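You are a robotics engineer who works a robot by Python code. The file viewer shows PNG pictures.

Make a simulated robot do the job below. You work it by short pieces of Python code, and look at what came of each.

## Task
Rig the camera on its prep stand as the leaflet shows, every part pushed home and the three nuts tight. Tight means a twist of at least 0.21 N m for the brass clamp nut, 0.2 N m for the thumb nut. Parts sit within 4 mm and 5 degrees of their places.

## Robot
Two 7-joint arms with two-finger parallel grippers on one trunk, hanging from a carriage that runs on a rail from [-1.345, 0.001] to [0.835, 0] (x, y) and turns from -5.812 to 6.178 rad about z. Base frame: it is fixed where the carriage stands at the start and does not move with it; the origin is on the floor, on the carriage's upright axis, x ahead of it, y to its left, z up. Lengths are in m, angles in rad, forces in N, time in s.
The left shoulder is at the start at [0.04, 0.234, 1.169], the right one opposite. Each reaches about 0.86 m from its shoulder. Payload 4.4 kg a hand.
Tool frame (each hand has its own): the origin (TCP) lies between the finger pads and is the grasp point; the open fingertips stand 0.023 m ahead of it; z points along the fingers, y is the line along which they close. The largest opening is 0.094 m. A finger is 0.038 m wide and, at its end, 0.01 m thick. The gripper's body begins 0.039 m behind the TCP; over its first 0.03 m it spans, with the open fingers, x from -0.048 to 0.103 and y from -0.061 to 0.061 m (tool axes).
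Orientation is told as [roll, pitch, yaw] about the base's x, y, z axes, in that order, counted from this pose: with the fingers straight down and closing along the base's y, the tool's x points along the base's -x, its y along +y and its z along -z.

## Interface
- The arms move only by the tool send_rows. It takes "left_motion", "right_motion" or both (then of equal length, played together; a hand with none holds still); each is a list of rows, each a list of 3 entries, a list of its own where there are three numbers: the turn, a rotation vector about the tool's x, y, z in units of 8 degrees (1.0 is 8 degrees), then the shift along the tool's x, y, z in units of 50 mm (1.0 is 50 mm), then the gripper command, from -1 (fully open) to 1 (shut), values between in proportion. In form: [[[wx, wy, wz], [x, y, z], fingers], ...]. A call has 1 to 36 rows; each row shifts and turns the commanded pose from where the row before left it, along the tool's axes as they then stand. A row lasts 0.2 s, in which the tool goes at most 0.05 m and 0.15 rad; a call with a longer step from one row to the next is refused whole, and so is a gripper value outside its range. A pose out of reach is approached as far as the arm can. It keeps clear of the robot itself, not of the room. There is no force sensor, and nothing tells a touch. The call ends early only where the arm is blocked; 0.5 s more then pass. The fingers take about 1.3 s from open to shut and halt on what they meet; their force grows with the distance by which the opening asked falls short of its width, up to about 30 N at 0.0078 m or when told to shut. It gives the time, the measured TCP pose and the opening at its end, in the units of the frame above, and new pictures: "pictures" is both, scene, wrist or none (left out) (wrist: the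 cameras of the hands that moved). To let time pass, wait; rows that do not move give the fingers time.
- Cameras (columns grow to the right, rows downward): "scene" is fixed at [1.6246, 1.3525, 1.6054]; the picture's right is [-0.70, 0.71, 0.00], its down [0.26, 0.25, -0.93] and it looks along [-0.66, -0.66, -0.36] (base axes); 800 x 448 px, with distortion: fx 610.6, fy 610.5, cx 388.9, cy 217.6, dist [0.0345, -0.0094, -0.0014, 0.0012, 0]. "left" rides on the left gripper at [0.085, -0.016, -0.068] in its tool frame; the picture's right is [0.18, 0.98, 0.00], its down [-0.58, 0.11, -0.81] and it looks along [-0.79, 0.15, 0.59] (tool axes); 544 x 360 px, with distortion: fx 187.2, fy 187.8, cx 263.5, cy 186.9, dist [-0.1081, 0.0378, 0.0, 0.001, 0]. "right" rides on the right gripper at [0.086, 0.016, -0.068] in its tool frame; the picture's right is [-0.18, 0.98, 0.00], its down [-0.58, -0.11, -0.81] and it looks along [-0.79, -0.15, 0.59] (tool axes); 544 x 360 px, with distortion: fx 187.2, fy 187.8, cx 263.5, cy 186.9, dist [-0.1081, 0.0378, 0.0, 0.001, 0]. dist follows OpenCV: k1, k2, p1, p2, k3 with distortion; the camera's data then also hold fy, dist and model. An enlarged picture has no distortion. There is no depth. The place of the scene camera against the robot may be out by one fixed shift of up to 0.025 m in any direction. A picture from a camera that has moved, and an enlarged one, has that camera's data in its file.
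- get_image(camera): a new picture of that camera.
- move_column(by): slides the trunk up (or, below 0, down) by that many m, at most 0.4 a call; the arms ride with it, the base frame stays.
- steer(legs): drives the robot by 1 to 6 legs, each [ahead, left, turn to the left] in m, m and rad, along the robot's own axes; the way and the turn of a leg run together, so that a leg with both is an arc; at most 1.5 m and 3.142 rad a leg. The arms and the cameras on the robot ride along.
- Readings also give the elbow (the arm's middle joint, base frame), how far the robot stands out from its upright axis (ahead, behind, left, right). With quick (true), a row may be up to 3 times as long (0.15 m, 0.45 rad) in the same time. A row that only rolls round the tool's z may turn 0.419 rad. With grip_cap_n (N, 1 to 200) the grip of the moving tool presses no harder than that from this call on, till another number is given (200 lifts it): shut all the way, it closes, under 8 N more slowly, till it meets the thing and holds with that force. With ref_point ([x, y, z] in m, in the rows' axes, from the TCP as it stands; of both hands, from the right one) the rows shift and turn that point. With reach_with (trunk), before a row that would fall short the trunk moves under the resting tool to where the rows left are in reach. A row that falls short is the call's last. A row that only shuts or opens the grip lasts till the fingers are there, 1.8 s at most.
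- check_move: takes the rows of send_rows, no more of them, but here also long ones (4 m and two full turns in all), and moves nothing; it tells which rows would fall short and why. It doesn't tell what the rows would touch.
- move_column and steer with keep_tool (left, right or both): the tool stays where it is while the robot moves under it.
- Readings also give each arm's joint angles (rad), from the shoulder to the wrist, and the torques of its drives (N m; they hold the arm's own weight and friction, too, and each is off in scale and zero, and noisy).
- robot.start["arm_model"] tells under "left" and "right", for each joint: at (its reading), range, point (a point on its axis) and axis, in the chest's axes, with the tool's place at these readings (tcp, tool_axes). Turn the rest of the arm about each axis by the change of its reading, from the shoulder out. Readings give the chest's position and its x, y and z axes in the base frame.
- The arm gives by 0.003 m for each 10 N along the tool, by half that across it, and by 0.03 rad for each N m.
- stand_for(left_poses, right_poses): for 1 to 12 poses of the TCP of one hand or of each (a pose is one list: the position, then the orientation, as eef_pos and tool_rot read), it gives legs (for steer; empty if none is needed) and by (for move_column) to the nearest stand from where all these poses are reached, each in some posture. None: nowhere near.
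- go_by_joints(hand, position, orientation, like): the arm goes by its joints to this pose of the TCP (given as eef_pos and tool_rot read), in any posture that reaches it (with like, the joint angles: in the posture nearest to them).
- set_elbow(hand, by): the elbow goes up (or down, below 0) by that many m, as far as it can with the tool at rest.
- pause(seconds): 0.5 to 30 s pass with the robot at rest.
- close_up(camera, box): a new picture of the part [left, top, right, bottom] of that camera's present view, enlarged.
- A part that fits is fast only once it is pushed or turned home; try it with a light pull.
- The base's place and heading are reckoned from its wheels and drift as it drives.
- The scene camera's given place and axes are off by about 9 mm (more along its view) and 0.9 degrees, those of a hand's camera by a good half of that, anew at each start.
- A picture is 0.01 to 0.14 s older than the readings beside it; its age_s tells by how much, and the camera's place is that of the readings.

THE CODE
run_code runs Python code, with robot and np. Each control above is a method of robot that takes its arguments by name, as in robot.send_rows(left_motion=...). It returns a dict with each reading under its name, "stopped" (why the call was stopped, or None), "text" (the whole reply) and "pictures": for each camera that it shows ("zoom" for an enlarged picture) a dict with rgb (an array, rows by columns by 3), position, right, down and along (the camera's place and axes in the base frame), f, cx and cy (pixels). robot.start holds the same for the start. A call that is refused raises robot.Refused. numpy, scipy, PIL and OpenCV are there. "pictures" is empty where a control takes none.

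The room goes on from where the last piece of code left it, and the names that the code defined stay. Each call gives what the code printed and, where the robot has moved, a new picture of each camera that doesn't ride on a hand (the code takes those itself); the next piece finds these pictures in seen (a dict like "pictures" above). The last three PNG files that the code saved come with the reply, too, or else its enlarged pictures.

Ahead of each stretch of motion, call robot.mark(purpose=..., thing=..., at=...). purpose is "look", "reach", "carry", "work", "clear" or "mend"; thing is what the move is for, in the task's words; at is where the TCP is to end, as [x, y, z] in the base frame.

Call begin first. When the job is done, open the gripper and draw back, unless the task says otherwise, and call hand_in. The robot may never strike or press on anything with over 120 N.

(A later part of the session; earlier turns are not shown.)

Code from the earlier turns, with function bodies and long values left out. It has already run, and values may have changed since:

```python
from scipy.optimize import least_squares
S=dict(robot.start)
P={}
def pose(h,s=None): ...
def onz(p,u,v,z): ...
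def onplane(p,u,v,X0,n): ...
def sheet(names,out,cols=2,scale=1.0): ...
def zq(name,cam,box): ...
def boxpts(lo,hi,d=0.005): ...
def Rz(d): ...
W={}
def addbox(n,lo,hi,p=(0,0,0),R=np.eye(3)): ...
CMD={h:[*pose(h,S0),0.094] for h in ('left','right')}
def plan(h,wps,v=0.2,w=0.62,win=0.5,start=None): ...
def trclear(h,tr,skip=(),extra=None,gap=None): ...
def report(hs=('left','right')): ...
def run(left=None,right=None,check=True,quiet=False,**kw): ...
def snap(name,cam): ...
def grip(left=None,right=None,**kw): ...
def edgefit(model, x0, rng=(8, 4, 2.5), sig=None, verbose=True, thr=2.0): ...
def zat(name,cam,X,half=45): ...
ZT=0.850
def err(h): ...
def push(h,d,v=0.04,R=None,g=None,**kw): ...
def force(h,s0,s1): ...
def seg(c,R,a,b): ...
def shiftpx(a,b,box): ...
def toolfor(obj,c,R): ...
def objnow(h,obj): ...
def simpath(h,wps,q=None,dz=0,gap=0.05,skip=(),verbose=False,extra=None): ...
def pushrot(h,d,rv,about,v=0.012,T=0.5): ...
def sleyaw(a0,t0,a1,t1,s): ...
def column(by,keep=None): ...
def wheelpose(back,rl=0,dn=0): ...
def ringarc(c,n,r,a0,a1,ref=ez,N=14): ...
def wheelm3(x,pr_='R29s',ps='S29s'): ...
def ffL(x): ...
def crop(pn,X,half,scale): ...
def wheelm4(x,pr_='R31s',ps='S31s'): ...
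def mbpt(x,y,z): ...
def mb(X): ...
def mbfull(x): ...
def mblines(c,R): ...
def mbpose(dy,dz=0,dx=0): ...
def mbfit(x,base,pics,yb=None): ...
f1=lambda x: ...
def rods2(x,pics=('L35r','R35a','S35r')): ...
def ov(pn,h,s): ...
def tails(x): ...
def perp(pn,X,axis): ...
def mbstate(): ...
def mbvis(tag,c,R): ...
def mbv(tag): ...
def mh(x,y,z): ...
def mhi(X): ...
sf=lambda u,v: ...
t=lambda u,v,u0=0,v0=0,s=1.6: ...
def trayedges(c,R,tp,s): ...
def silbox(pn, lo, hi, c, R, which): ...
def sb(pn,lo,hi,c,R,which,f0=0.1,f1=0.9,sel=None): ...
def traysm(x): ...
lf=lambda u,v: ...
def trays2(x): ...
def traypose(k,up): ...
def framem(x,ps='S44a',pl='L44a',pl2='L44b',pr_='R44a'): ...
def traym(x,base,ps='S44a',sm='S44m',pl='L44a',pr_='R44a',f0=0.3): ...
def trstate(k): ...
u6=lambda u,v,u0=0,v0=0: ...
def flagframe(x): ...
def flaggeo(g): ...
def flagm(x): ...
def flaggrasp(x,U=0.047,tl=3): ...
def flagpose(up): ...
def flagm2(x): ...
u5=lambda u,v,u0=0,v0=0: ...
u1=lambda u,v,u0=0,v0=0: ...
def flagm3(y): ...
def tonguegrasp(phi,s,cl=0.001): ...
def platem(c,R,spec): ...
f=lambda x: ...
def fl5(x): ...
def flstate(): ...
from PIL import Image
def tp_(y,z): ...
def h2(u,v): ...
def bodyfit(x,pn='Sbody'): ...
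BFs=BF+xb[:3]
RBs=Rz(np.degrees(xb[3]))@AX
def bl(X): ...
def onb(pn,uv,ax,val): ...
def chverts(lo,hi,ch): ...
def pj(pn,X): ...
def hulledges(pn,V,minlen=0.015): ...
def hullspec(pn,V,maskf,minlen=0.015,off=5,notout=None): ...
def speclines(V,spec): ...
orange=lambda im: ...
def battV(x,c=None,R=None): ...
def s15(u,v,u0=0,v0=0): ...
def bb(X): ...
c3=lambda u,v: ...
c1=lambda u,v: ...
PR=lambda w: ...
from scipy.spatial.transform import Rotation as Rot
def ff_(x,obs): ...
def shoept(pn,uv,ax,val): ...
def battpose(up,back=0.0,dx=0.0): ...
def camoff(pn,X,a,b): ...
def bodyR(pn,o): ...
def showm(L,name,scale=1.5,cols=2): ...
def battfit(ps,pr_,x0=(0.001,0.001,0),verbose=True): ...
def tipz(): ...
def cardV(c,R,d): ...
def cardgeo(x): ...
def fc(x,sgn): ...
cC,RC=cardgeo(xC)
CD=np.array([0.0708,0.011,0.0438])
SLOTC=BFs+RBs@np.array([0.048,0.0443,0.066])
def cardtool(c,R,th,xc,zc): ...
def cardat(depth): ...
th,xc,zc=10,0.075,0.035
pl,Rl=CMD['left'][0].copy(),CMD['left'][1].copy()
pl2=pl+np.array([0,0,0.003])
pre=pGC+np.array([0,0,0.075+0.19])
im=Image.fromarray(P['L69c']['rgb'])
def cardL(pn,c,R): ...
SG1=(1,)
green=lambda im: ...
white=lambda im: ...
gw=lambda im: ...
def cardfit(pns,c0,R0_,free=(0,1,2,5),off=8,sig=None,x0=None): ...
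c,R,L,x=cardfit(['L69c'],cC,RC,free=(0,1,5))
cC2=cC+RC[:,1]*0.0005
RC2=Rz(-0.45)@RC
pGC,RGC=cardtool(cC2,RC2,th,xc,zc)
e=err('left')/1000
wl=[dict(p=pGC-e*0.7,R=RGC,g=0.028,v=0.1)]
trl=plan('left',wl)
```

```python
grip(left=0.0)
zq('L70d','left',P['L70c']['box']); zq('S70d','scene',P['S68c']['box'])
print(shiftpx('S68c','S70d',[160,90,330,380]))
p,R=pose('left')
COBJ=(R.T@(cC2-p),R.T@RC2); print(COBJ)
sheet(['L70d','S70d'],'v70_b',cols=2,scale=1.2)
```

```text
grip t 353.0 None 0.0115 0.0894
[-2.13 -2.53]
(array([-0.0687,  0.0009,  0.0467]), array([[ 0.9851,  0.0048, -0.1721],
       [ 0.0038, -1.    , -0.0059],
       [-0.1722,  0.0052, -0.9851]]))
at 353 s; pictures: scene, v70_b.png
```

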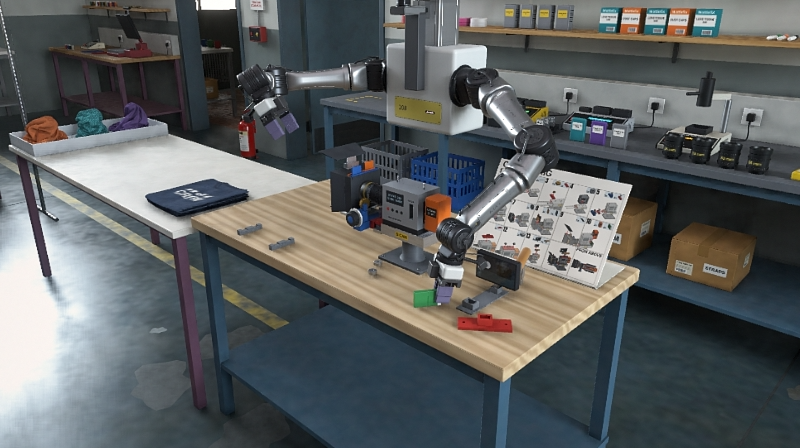

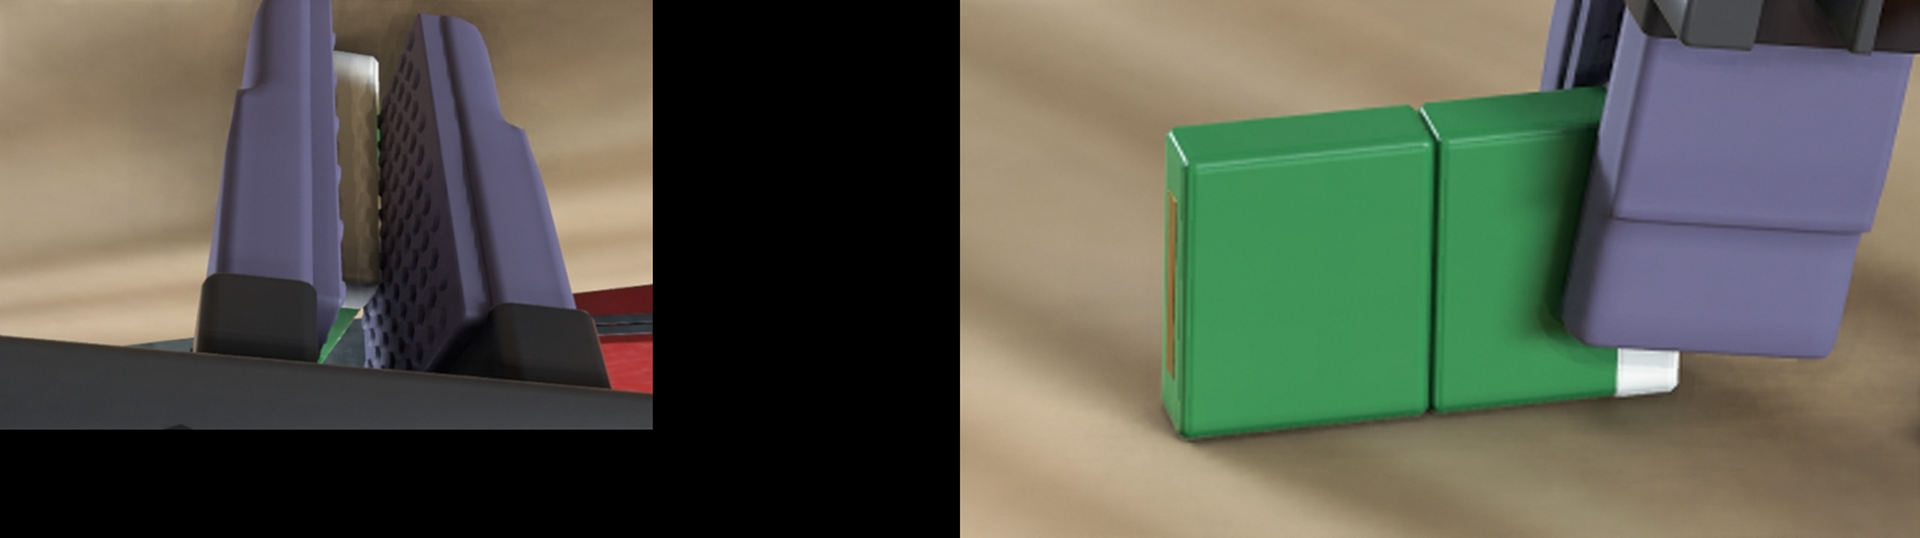

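```python
a_=np.arcsin(0.1721)
COBJ=(np.array([-0.0687,0.0,0.0467]),np.array([[np.cos(a_),0,-np.sin(a_)],[0,-1,0],[-np.sin(a_),0,-np.cos(a_)]])); W.pop('card',None)
def cardpose(depth): return toolfor(COBJ,*cardat(depth))
ph,Rh=cardpose(-0.008)
p0,R0_=CMD['left'][0].copy(),CMD['left'][1].copy()
wl=[dict(p=p0+np.array([0,0,0.05]),R=R0_,g=0.0,v=0.12),dict(p=np.array([0.535,0.38,1.02]),R=sleyaw(146,-10,0,-10,0.5),g=0.0),dict(p=ph+np.array([0.025,0.004,0]),R=sleyaw(146,-10,0,-10,0.97),g=0.0),dict(p=ph,R=Rh,g=0.0,v=0.06)]
trl=plan('left',wl)
ex_=np.array([COBJ[0]+COBJ[1]@q for q in boxpts([0,-0.0055,0],[0.0708,0.0055,0.044],0.006)])
cl=trclear('left',trl[2:],extra=ex_,gap=0.012); print(len(trl),cl)
print(simpath('left',PR(wl)))
if cl[0][0]>5:
    robot.mark(purpose='carry',thing='card',at=list(cardpose(0.047)[0]))
    run(left=trl)
    zat('S71a','scene',SLOTC+np.array([0.02,0,0]),half=26); zat('R71a','right',SLOTC+np.array([0.02,0,0]),half=30); zat('L71a','left',SLOTC,half=60)
    for n in ('S71a','R71a','L71a'):
        im=Image.fromarray(P[n]['rgb']); im.resize((im.size[0]*2,im.size[1]*2),Image.LANCZOS).save('v71_%s.png'%n)
```

```text
27 [(8.3, 'body', 24, [-0.069, 0.006, 0.047]), (24.9, 'mon', 0, [0.109, -0.039, -0.072]), (25.3, 'body_v', 24, [-0.069, 0.006, 0.047]), (34.5, 'batt', 24, [-0.069, -0.006, 0.047])]
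(array([ 1.3769,  0.861 , -1.6631,  1.7298,  1.5402, -1.4659, -2.2687]), {'err': 0.0, 'lim': 0.54, 'j6': 0.87, 'arm': (0.101, 'body'), 'trav': 4.2})
t 358.7 rows 27
left p [0.4973 0.2705 1.0387] err mm [-0.2  0.6 -2. ] rot mrad [-5.   7.   6.7] gap 0.0115 
   q [1.381, 0.859, -1.677, 1.721, 1.552, -1.454, -2.271] tq [16.34, 2.33, 7.27, 0.85, 0.31, -0.04, 0.22] elb [0.3022, 0.497, 1.276]
at 359 s; pictures: scene, v71_S71a.png, v71_R71a.png, v71_L71a.png
```

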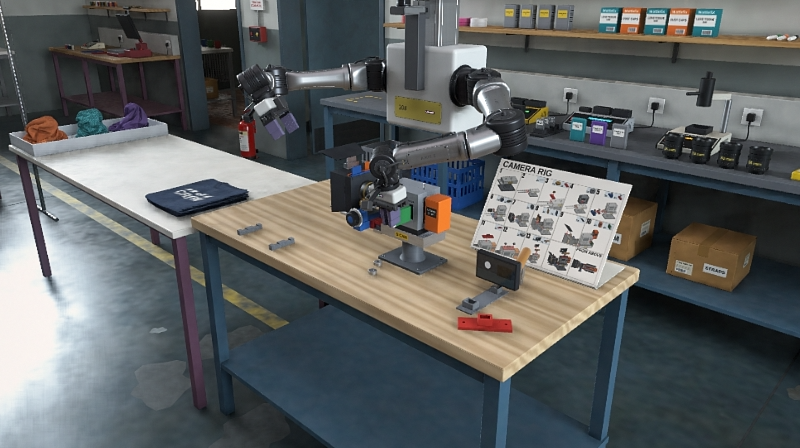

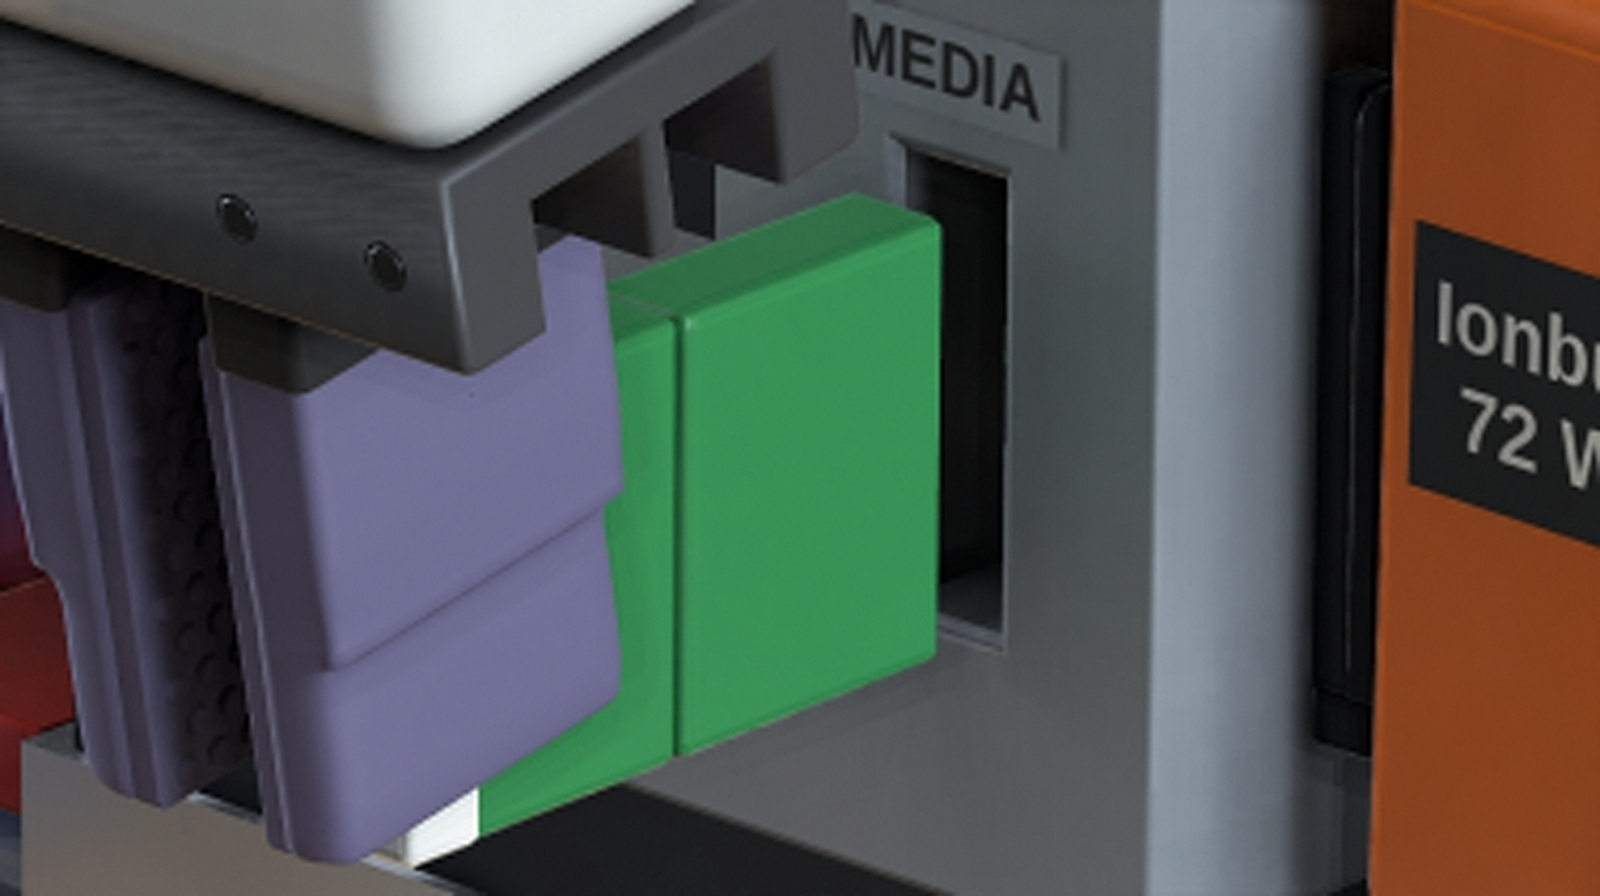

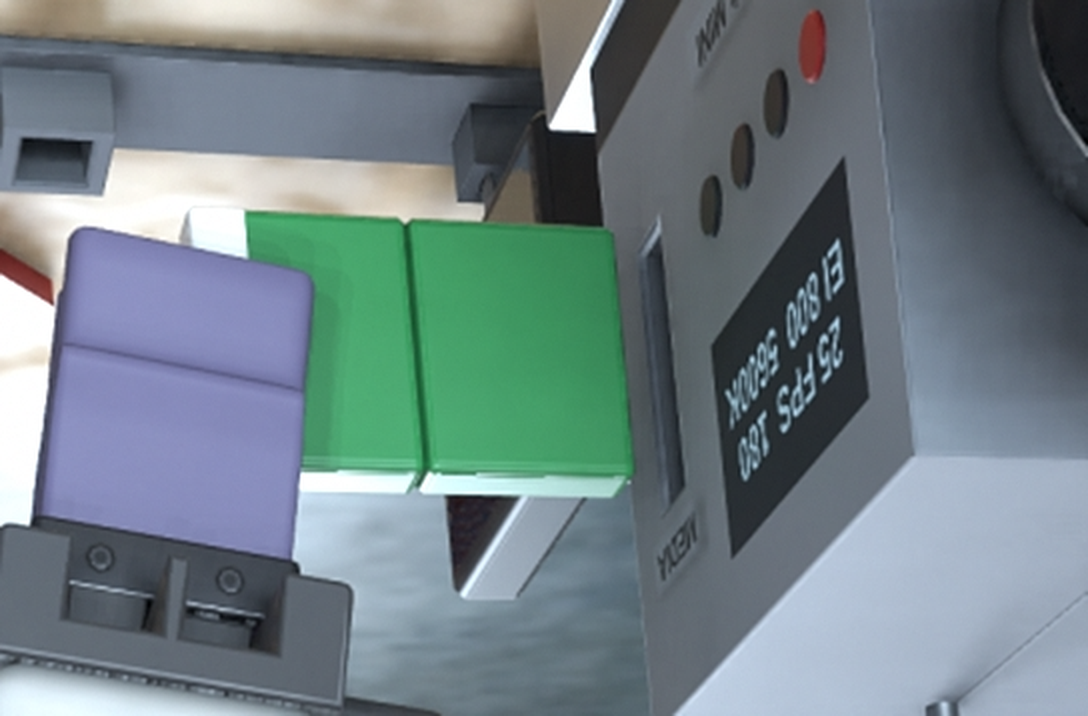

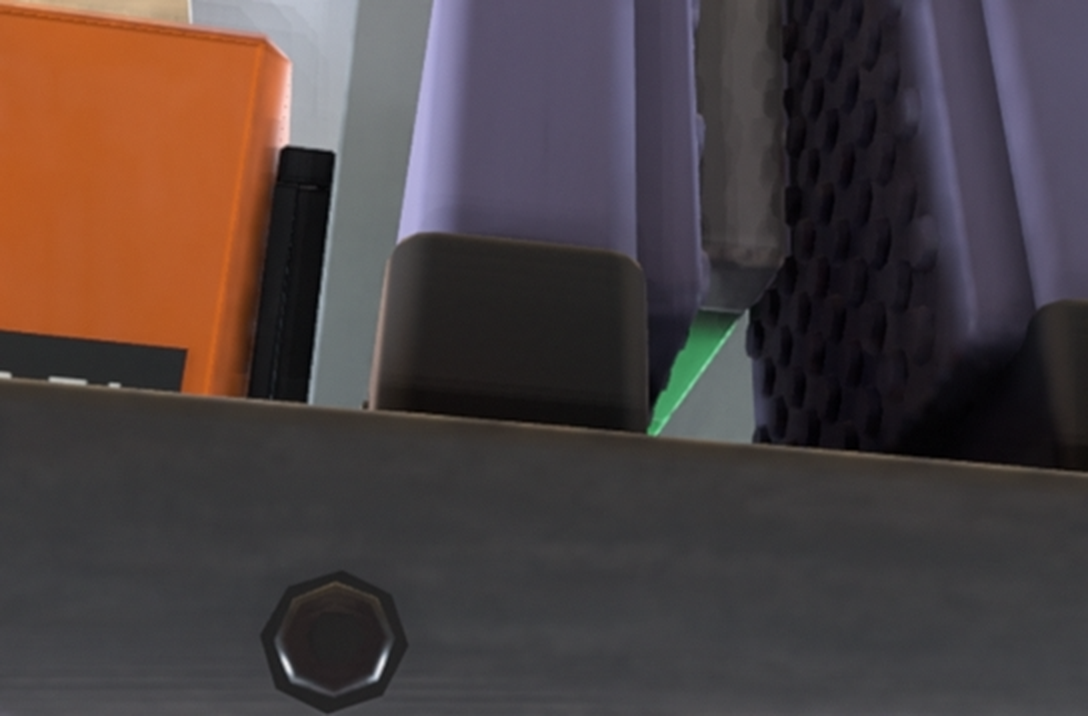

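```python
def dispL(pn,o,d):
    y0,y1,z0,z1=d; c=BFs+o; x=0.0483
    return [(pn,seg(c,RBs,(x,y0+.003,z),(x,y1-.003,z))) for z in (z0,z1)]+[(pn,seg(c,RBs,(x,y,z0+.003),(x,y,z1-.003))) for y in (y0,y1)]
dd=np.array([bl(onplane(P['Sbody'],*h2(*uv),BFs+RBs[:,0]*0.0483,RBs[:,0])) for uv in [(465,201),(661,259),(660,391),(465,329)]]); print(np.round(dd*1000,1))
DISP=edgefit(lambda d:dispL('Sbody',0,d),np.array([dd[0,1],dd[1,1],dd[2,2],dd[0,2]]),rng=(3,2),sig=[.003]*4)
def cardstate(ps,pr_,x0=None,name=None):
    xo=edgefit(lambda x:dispL(pr_,camoff(pr_,0,*x),DISP),np.array([-0.0008,-0.001]),sig=[.003,.003],verbose=False); o=camoff(pr_,0,*xo)
    c0,Rc0=objnow('left',COBJ); dep=0.048-bl(c0)[0]; s0_=max(0.003,dep+0.006)
    def geo(x): return c0+x[:3],Rot.from_rotvec([0,x[3],0]).as_matrix()@Rc0
    def m(x):
        c,R=geo(x); h=0.0055; H=CD[2]; b=0.001
        L=[(ps,seg(c,R,(s0_+0.008*(dep>0),-h+b,H),(0.034,-h+b,H))),(ps,seg(c,R,(s0_,h-b,0),(0.058,h-b,0)))] if dep<0.015 else [(ps,seg(c,R,(s0_,h-b,0),(0.06,h-b,0)))]
        L+=[(pr_,seg(c+o,R,(s0_,-h+b,0),(0.06,-h+b,0))),(pr_,seg(c+o,R,(s0_,h-b,H),(0.052,h-b,H)))]
        if dep<-0.002:
            L+=[(ps,seg(c,R,(0,h-b,.003),(0,h-b,H-.003))),(ps,seg(c,R,(b,-h+b,H),(b,h-b,H))),(pr_,seg(c+o,R,(0,-h+b,.003),(0,-h+b,H-.003)))]
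        return L
    x=edgefit(m,np.zeros(4) if x0 is None else np.array(x0),sig=[.003,.003,.003,.02])
    c,R=geo(x); print('corr',np.round(x*1000,1),'o',np.round(o*1000,1),'tip centre vs slot',np.round(RBs.T@(c+R[:,2]*CD[2]/2-SLOTC)*1000,1),'rot',np.round(Rot.from_matrix(RBs.T@R).as_rotvec()*1000,1))
    if name:
        sl=[(pn,SLOTC+oo+np.array([[0,a*0.0075,b*0.024] for a,b in ((1,1),(1,-1),(-1,-1),(-1,1),(1,1))])@RBs.T) for pn,oo in ((ps,0),(pr_,o))]
        showm(m(x)+dispL(pr_,o,DISP)+sl,name,cols=1)
    return c,R,x
c,R,x=cardstate('S71a','R71a',name='v71_fit')
```

```text
[[ 48.3 -54.4 109.9]
 [ 48.3  15.4 110. ]
 [ 48.3  15.4  74.3]
 [ 48.3 -54.6  74.5]]
fit [-0.0544  0.0151  0.0742  0.1101] med|r| [0.0, 0.0, 0.0, 0.0]
fit [-0.0006  0.0009  0.0011 -0.0004] med|r| [1.4, 0.2, 0.2, 0.3, 0.3, 0.3, 0.5]
corr [-0.6  0.9  1.1 -0.4] o [ 0.1 -0.  -0.7] tip centre vs slot [ 7.7  1.3 -0.7] rot [-5.   6.6  5.8]
at 359 s; pictures: v71_fit.png
```

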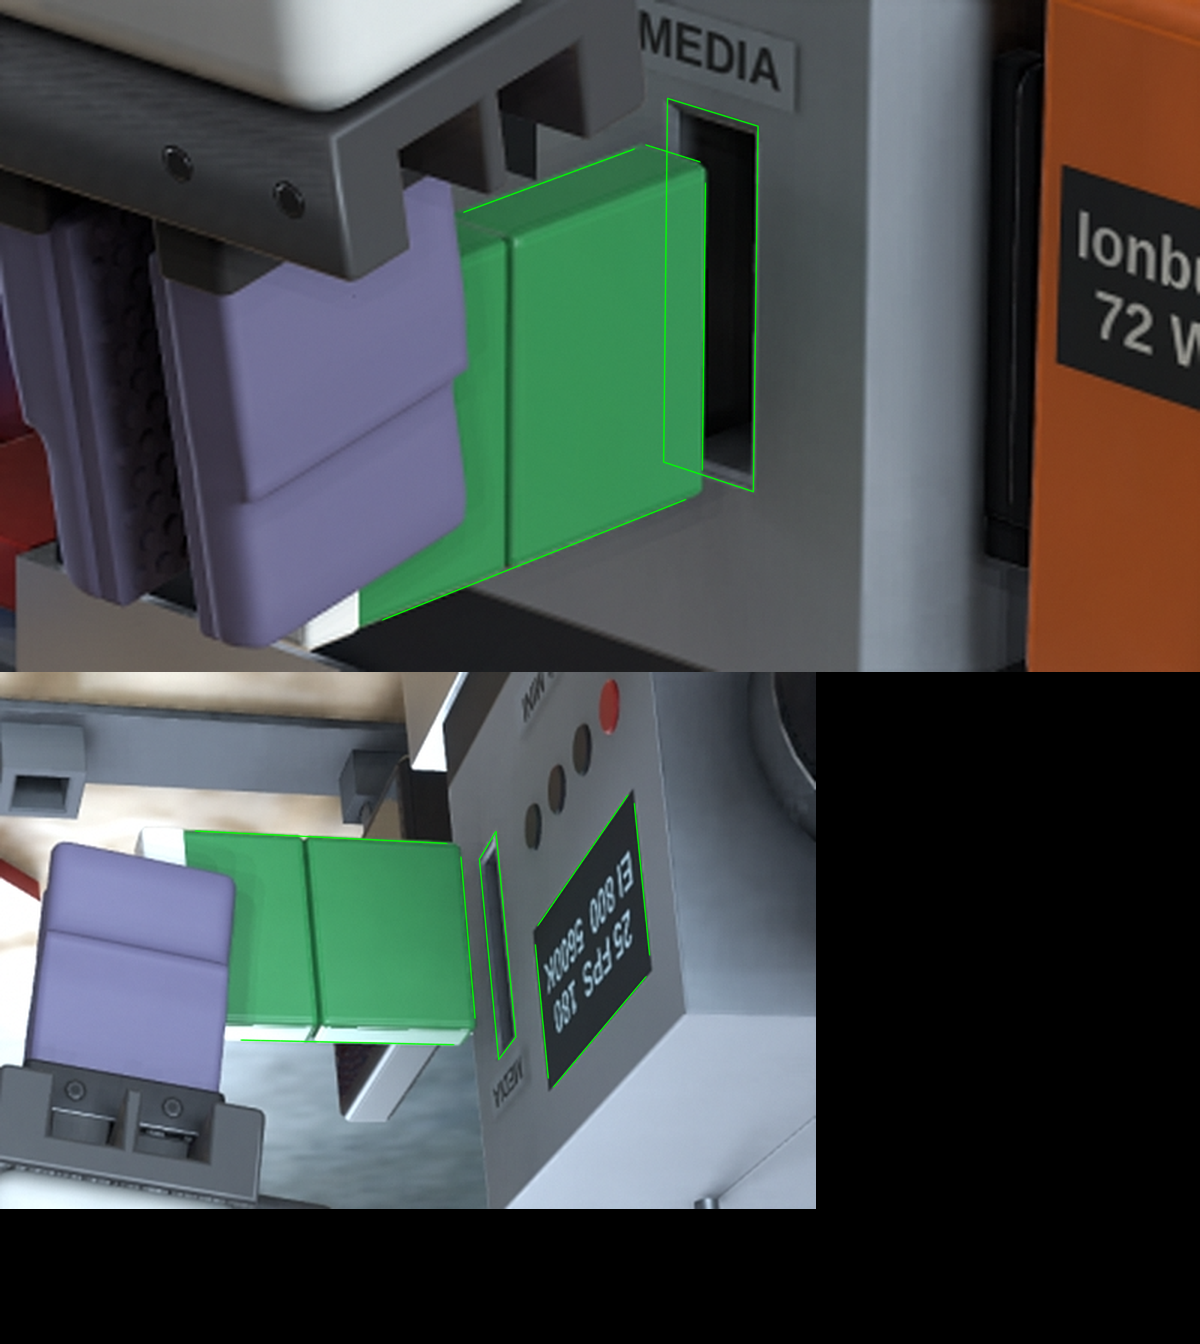

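```python
tipc=c+R[:,2]*CD[2]/2
pushrot('left',np.array([-0.0055,-0.001,0.0008]),np.array([0.005,-0.0066,-0.0058]),tipc,v=0.02)
s0=dict(S); e0=err('left').copy()
zq('S72a','scene',P['S71a']['box']); zq('R72a','right',P['R71a']['box'])
c,R,x=cardstate('S72a','R72a',x0=x) if True else None
d=RBs.T@(c+R[:,2]*CD[2]/2-SLOTC)
if abs(d[1]-0.0003)<0.001 and abs(d[2])<0.001:
    push('left',np.array([-0.009,-(d[1]-0.0003)*0.6,-d[2]*0.6]),v=0.025); print(force('left',s0,S),err('left')-e0)
zq('S72b','scene',P['S71a']['box'])
Image.fromarray(np.vstack([P['S72a']['rgb'],P['S72b']['rgb']])).save('v72_a.png')
```

```text
fit [-0.0006  0.0015  0.0015  0.0019] med|r| [0.3, 1.1, 0.5, 0.2]
corr [-0.6  1.5  1.5  1.9] o [ 0.1 -0.  -0.7] tip centre vs slot [0.8 0.1 0.7] rot [-0.8  1.1 -0.9]
push [-9.   0.1 -0.4] lag change [ 1.1 -0.3  0.4] pos [0.4831 0.2682 1.0399] gap 0.0115 tq [15.58, 2.21, 6.85, 1.08, 0.36, -0.27, 0.23]
[-0.4 -0.1 -0.3  0.1  0.1  0. ] [ 1.1459 -0.3019  0.3825]
at 361 s; pictures: scene, v72_a.png
```

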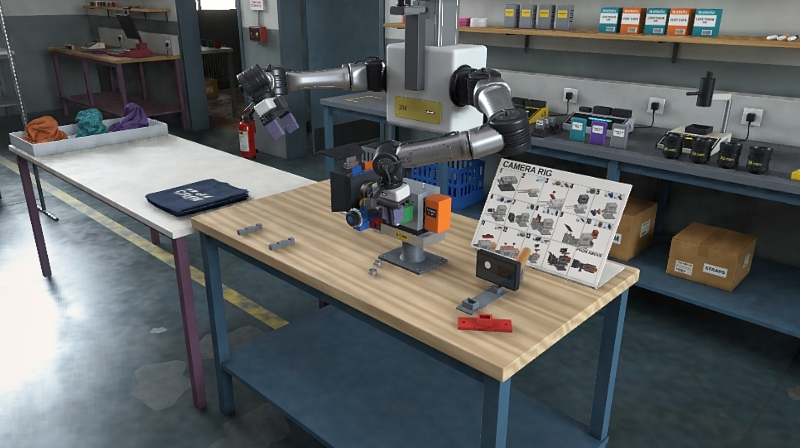

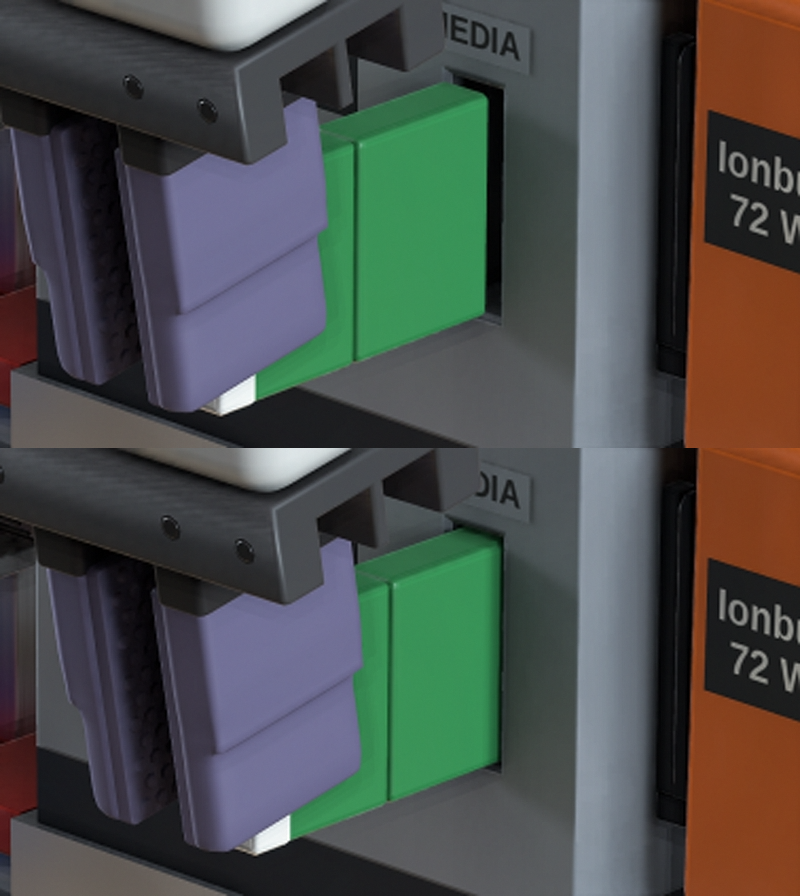

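```python
def cdepth():
    c0,Rc0=objnow('left',COBJ); return round((0.048-bl(c0)[0])*1000+0.3,1)
push('left',np.array([-0.025,0,0]),v=0.05); print(cdepth(),force('left',s0,S),err('left')-e0)
e1=err('left').copy(); s1=dict(S)
robot.mark(purpose='work',thing='card',at=list(cardpose(0.047)[0]))
for k in range(4):
    push('left',np.array([-0.0045,0,0]),v=0.025); F=force('left',s1,S); print(cdepth(),F,err('left')-e1)
    if (err('left')-e1)[0]>1.6 or cdepth()>48.5: break
zat('S73a','scene',SLOTC+np.array([0.01,0,0]),half=26); zq('R73a','right',P['R71a']['box'])
sheet(['S73a','R73a'],'v73_a',cols=2,scale=1.2)
```

```text
push [-25.   0.   0.] lag change [ 0.5  0.6 -0.1] pos [0.4585 0.2688 1.0397] gap 0.0115 tq [15.82, 2.46, 7.16, 1.4, 0.19, -0.26, 0.29]
31.3 [-0.9 -0.1  0.4  0.1 -0.1  0.1] [1.6026 0.3272 0.2425]
push [-4.5  0.   0. ] lag change [-0.8 -0.3 -0.2] pos [0.4532 0.2685 1.0395] gap 0.0115 tq [14.37, 2.32, 7.15, 1.47, 0.31, -0.14, 0.26]
36.6 [-0.2 -0.5 -1.5 -0.1  0.  -0. ] [-0.8488 -0.2808 -0.2082]
push [-4.5  0.   0. ] lag change [-0.4  0.4 -0.1] pos [0.4483 0.2689 1.0395] gap 0.0115 tq [14.55, 2.32, 6.85, 1.28, 0.35, -0.28, 0.27]
41.5 [-0.2 -0.2 -1.5 -0.   0.1  0. ] [-1.2173  0.0977 -0.2677]
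push [-4.5  0.   0. ] lag change [ 0.4 -0.2  0.6] pos [0.4442 0.2688 1.0401] gap 0.0115 tq [14.68, 3.14, 6.47, 1.29, 0.18, -0.23, 0.22]
45.6 [-0.6  1.  -2.1 -0.2 -0.  -0. ] [-0.8474 -0.0563  0.3473]
push [-4.5  0.   0. ] lag change [0.5 0.6 0.1] pos [0.4402 0.2693 1.0402] gap 0.0115 tq [13.63, 1.6, 6.33, 3.03, 0.77, -0.44, 0.35]
49.6 [-4.5 -2.2 -1.1  0.2 -0.1  0. ] [-0.3425  0.4987  0.4711]
at 365 s; pictures: scene, v73_a.png
```

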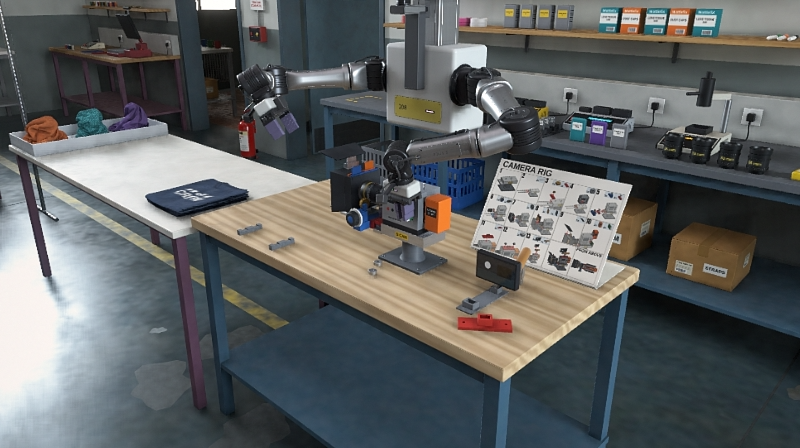

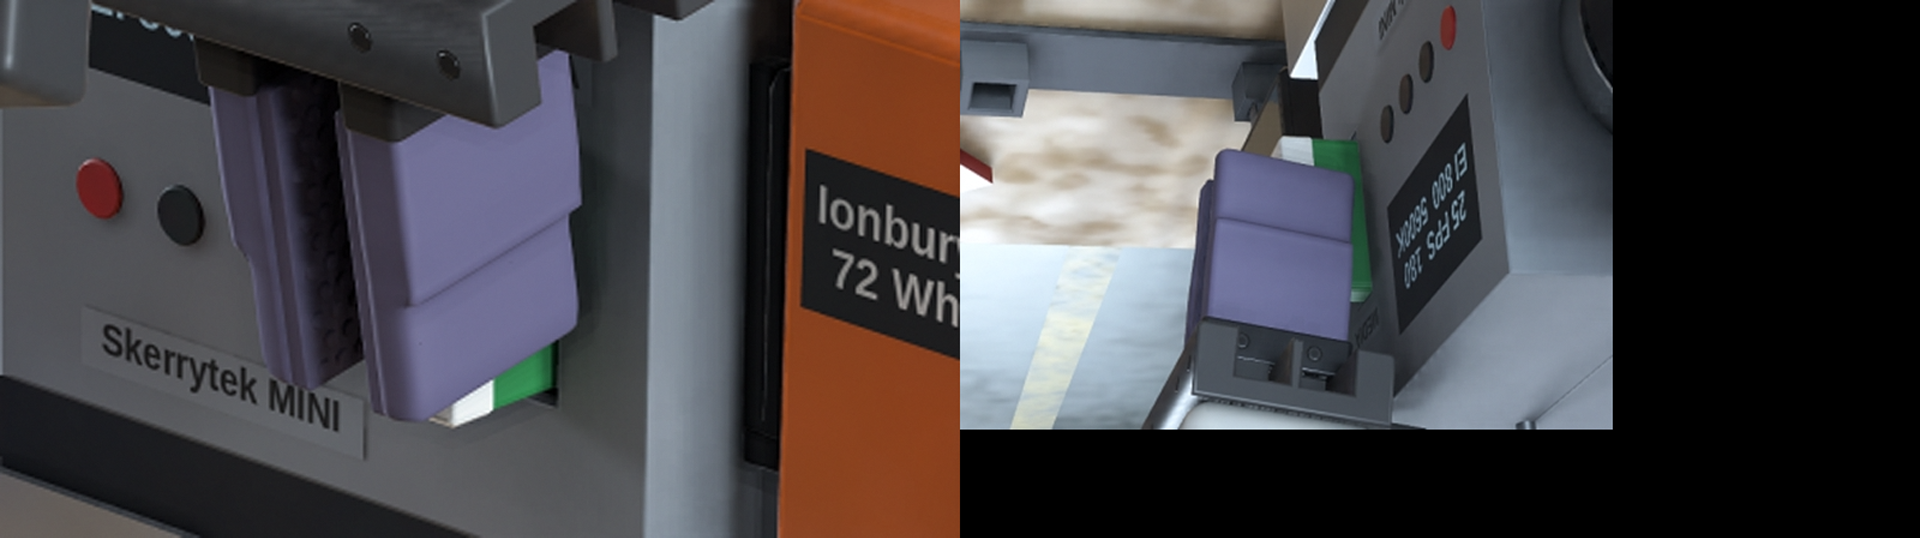

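```python
push('left',np.array([-0.002,0,0]),v=0.012); F=force('left',s1,S); print(cdepth(),F,err('left')-e1)
zq('S73b','scene',P['S73a']['box']); zq('R73b','right',P['R71a']['box'])
print('card',shiftpx('S73a','S73b',[405,322,450,345]),shiftpx('R73a','R73b',[270,105,320,130]),'finger',shiftpx('S73a','S73b',[300,100,470,300]),'body',shiftpx('S73a','S73b',[40,120,180,340]),shiftpx('R73a','R73b',[350,20,450,280]))
a=np.hstack([P['S73a']['rgb'][250:400,330:530],P['S73b']['rgb'][250:400,330:530]]); Image.fromarray(a).resize((1600,600),Image.LANCZOS).save('v73_b.png')
```

```text
push [-2.  0.  0.] lag change [2.3 0.1 0.5] pos [0.4405 0.2694 1.0407] gap 0.0115 tq [13.38, 2.45, 6.01, 3.9, 1.28, -0.82, 0.33]
49.2 [-8.3 -1.   1.   0.  -0.1  0. ] [1.9384 0.568  0.9842]
card [ 1.31 -0.07] [ 2.15 -0.01] finger [ 1.74 -0.32] body [0.52 0.18] [ 1.76 -0.2 ]
at 366 s; pictures: scene, v73_b.png
```

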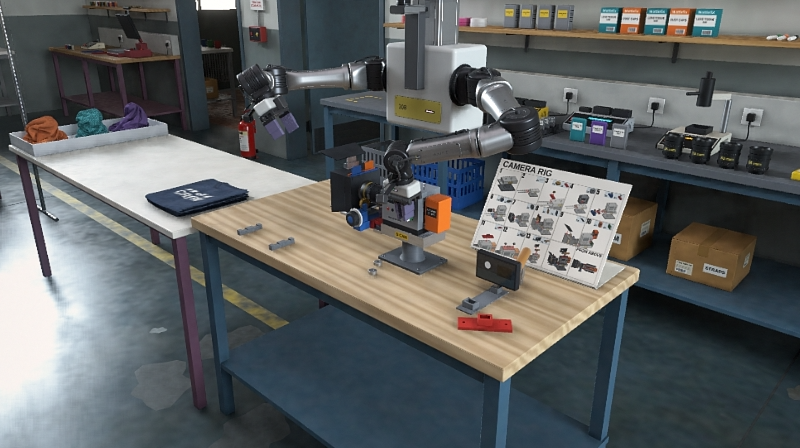

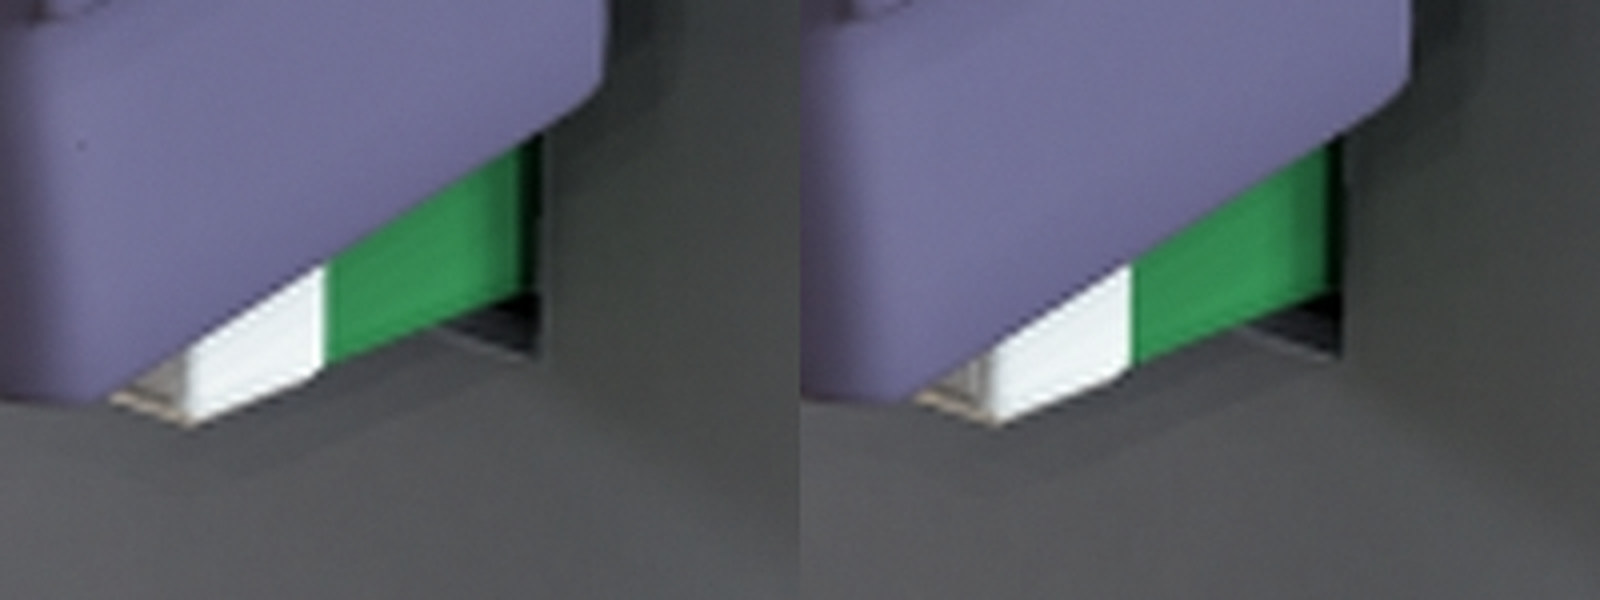

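```python
addbox('card',[0,-0.0058,0],[0.0708,0.0058,0.044],p=cardat(0.0485)[0],R=RBs)
Xp=np.array([0.529,0.620,0.865])
zat('S74p','scene',Xp,half=32)
zq('Sl11','scene',[482,232,524,256]); zq('Sl13','scene',[566,250,612,276])
for n in ('S74p','Sl11','Sl13'):
    im=Image.fromarray(P[n]['rgb']); im.resize((im.size[0]*2,im.size[1]*2),Image.LANCZOS).save('v74_%s.png'%n)
```

```text
at 366 s; pictures: v74_S74p.png, v74_Sl11.png, v74_Sl13.png
```

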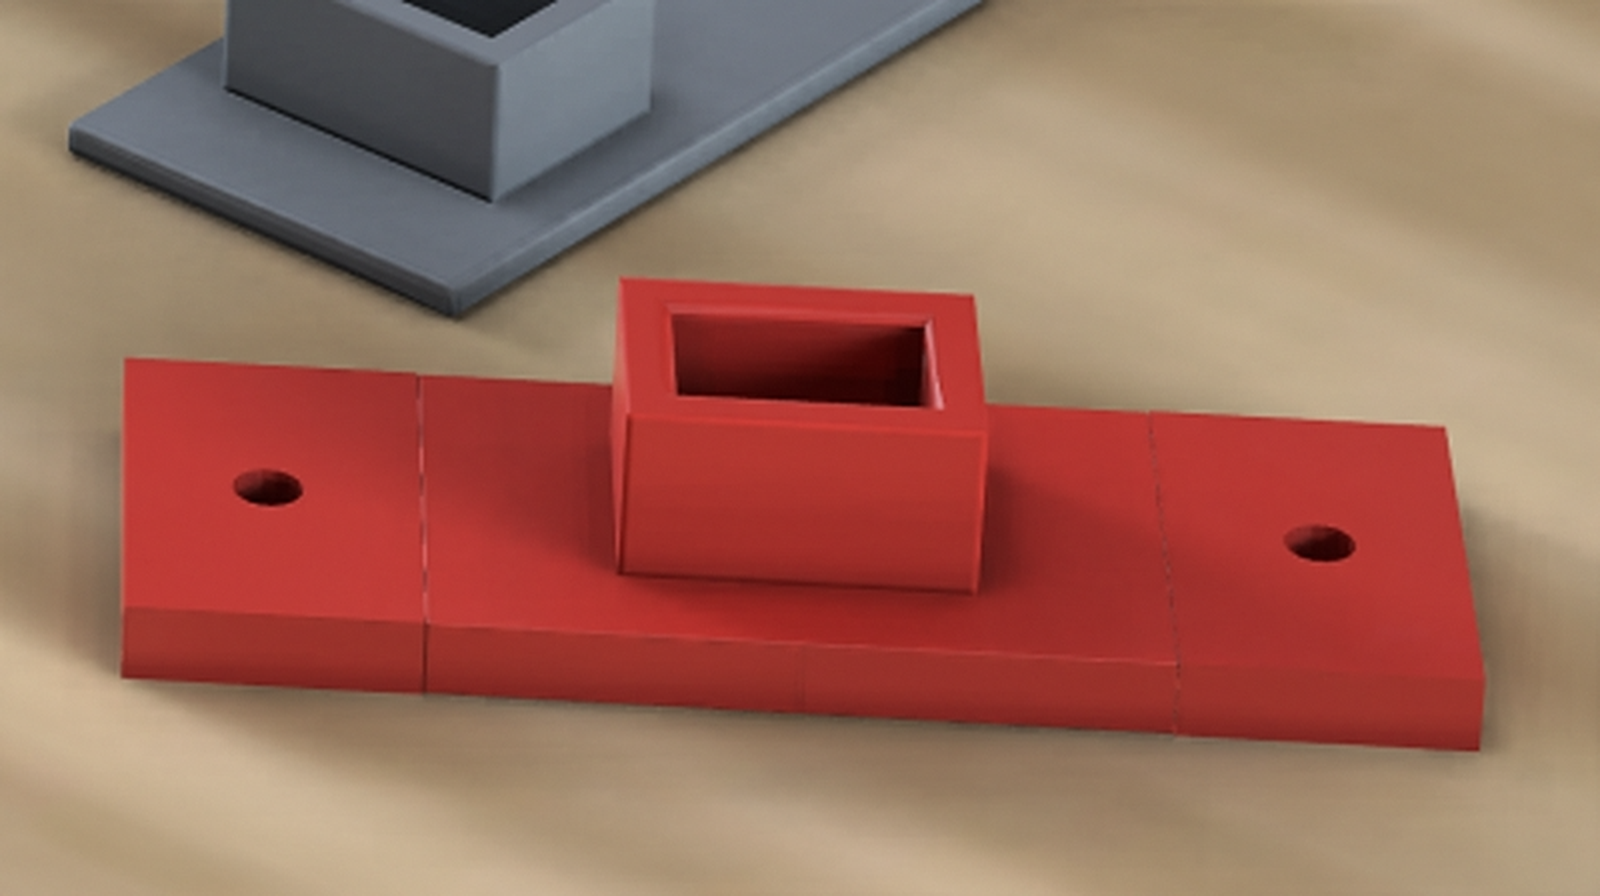

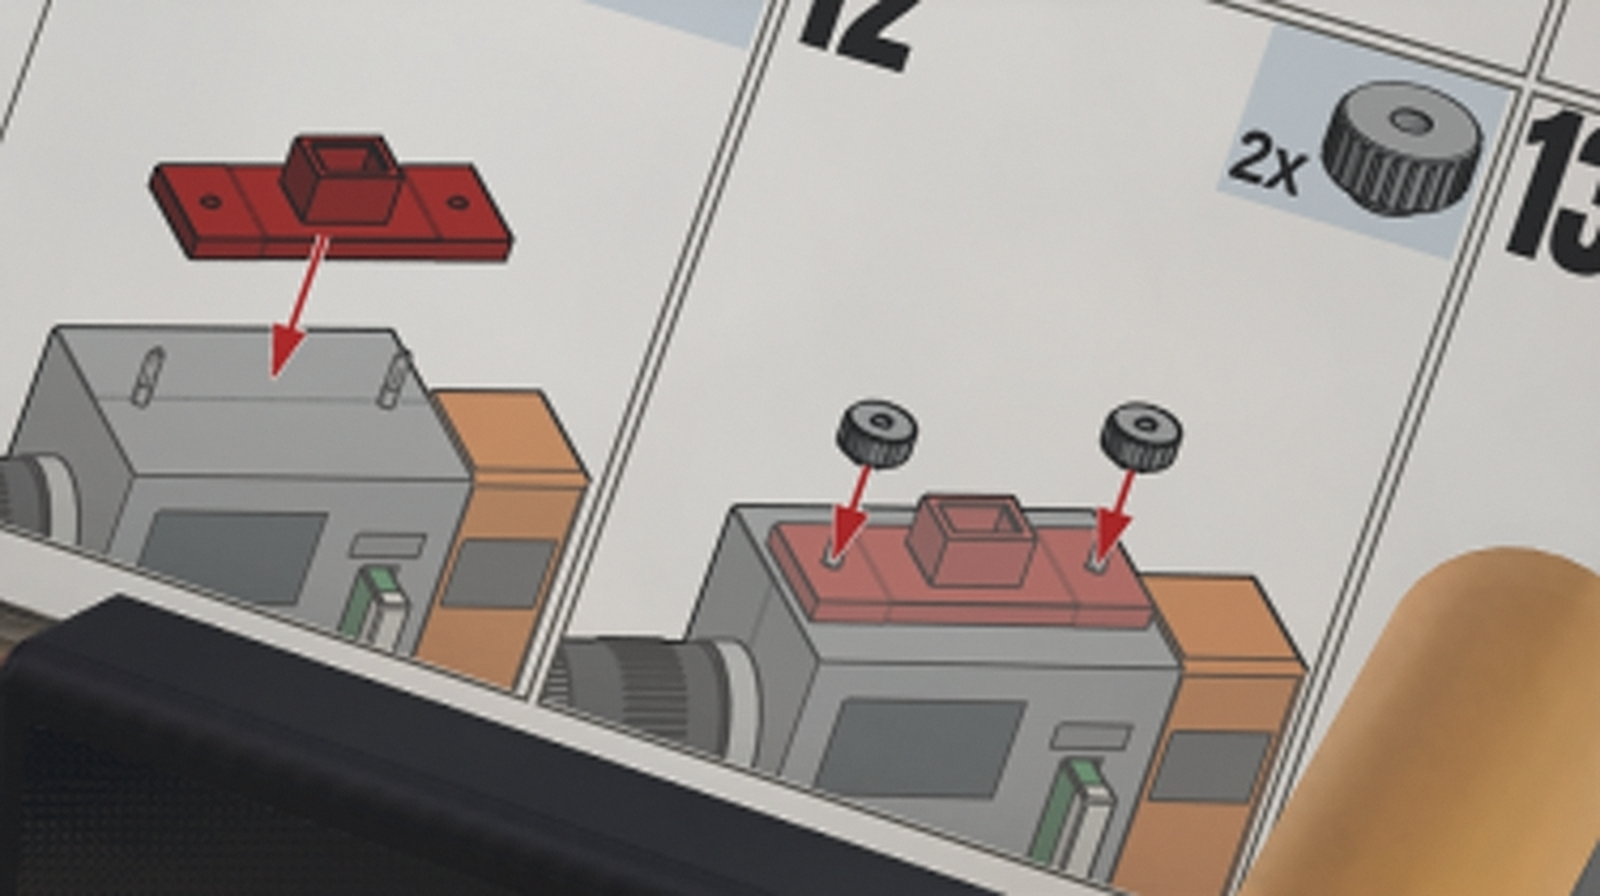

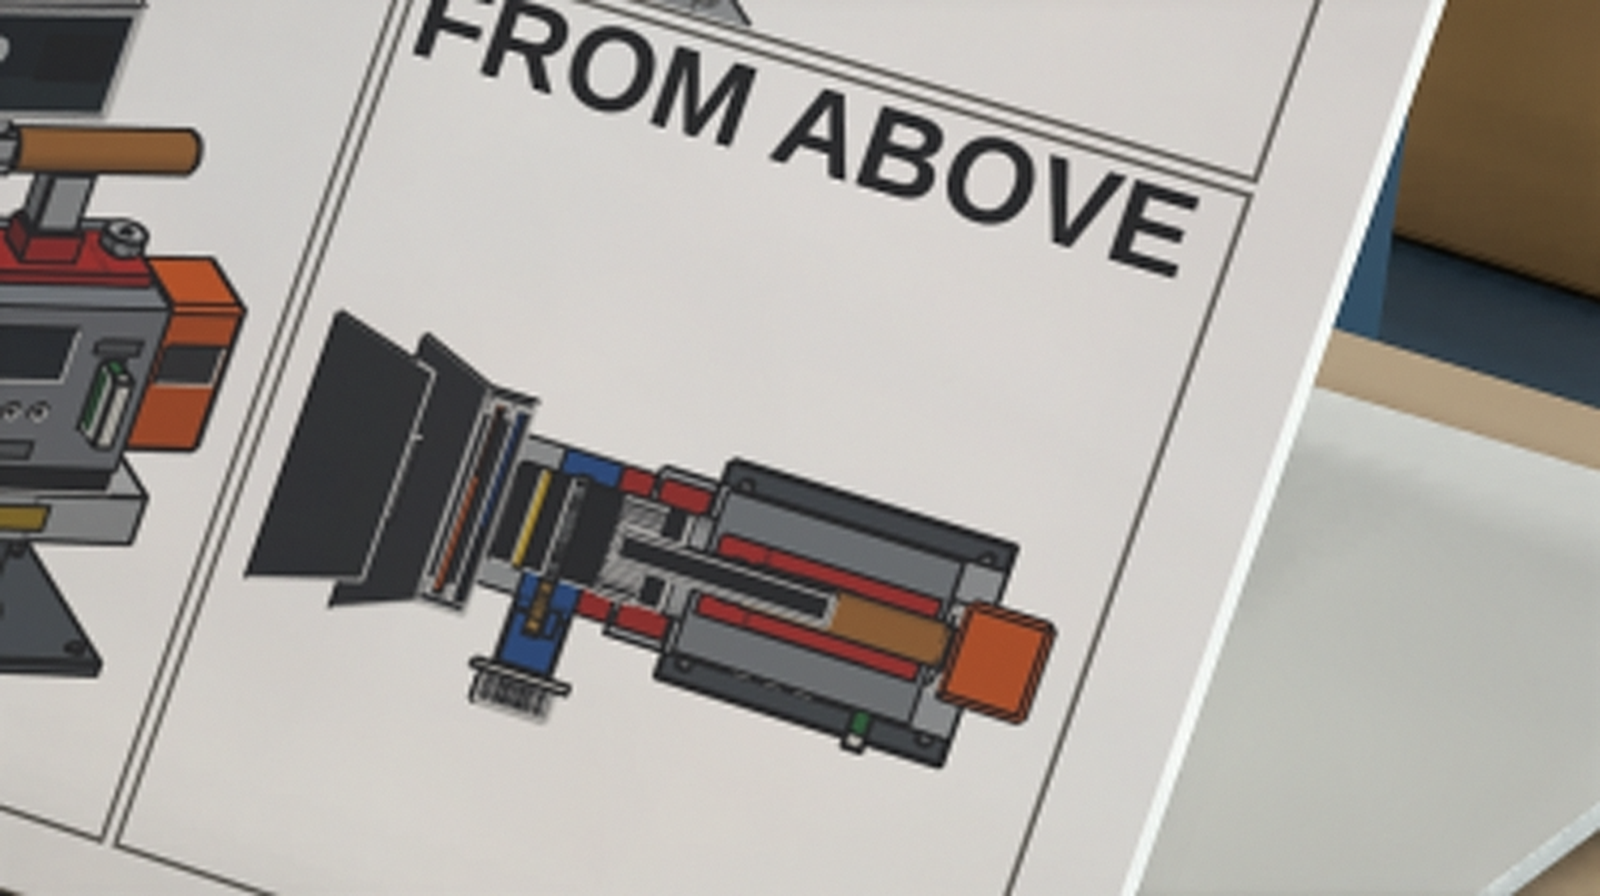

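```python
# plate frame: y along the plate (toward azimuth ~128), x across, origin bottom centre
def plgeo(x): return np.array([x[0],x[1],ZT+x[10]]),Rz(np.degrees(x[2]))
def plpt(x,k):
    L,Wd,Tk,sl,sw,sh,hs=x[3:10]
    t_,a,b=k
    return {'t':(a*Wd/2,b*L/2,Tk),'b':(a*Wd/2,b*L/2,0),'h':(0,b*hs/2,Tk),'s':(a*sw/2,b*sl/2,sh),'f':(a*sw/2,b*sl/2,Tk)}[t_]
ptsP=[('S74p',k,h2(*uv)) for k,uv in [(('t',-1,-1),(125,358)),(('t',1,-1),(125,605)),(('t',1,1),(1484,677)),(('t',-1,1),(1445,427)),(('b',1,-1),(122,677)),(('b',1,1),(1479,750)),(('h',0,-1),(268,487)),(('h',0,1),(1319,543)),(('s',-1,-1),(622,277)),(('s',-1,1),(974,295)),(('s',1,-1),(628,413)),(('s',1,1),(987,431)),(('f',1,-1),(618,573)),(('f',1,1),(976,592))]]
ptsP+=[('L69p',k,s15(*uv,816)) for k,uv in [(('h',0,-1),(1007,402)),(('t',-1,-1),(825,403)),(('t',1,-1),(991,536)),(('s',-1,-1),(1338,190)),(('s',1,-1),(1418,315)),(('f',-1,-1),(1263,120))]]
def fp(x):
    c,R=plgeo(x); r=[]
    for pn,k,uv in ptsP:
        X=c+R@np.array(plpt(x,k))
        if pn[0]=='S': X=X+camoff(pn,0,x[11],x[12])
        r+=list((pj(pn,X)[0]-np.array(uv))*np.linalg.norm(X-P[pn]['position'])/P[pn]['f']*1000)
    return np.array(r+[x[10]*1500,x[11]*400,x[12]*400])
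r=least_squares(fp,np.array([0.529,0.620,np.radians(38),0.13,0.046,0.008,0.034,0.026,0.026,0.1015,0,0,0])); xP=r.x; print(np.round(xP,4),np.degrees(xP[2]),np.round(r.fun,1))
cP,RP=plgeo(xP)
print([np.round(RP.T@(onz(P['S74p'],*h2(*uv),cP[2]+xP[8])-cP-camoff('S74p',0,xP[11],xP[12]))*1000,1) for uv in [(667,303),(930,319),(944,409),(675,395),(672,313),(924,327)]])
print('hole dia',np.linalg.norm(onz(P['S74p'],*h2(233,487),0.858)-onz(P['S74p'],*h2(303,488),0.858)))
```

```text
[0.5301 0.6199 0.6616 0.1298 0.0478 0.008  0.0343 0.026  0.0261 0.102  0.     0.0002 0.0001] 37.907185418377196 [ 0.1 -0.  -0.  -0.   0.   0.1  0.1 -0.  -0.  -0.  -0.1  0.1 -0.  -0.   0.1 -0.  -0.1  0.1 -0.1  0.1  0.  -0.2 -0.1 -0.1  0.1  0.1 -0.   0.1  0.3
  0.2  0.2  0.  -0.   0.2 -0.5  0.6 -0.2 -0.2  0.3 -0.9  0.   0.1  0. ]
[array([ -8.3, -12.8,  26.1]), array([-7.9, 12.7, 26.1]), array([ 9.6, 13.3, 26.1]), array([  9.6, -12.6,  26.1]), array([ -6.4, -12.4,  26.1]), array([-6.2, 12.1, 26.1])]
hole dia 0.006855297136371088
at 366 s; pictures: none, as the robot has not moved
```

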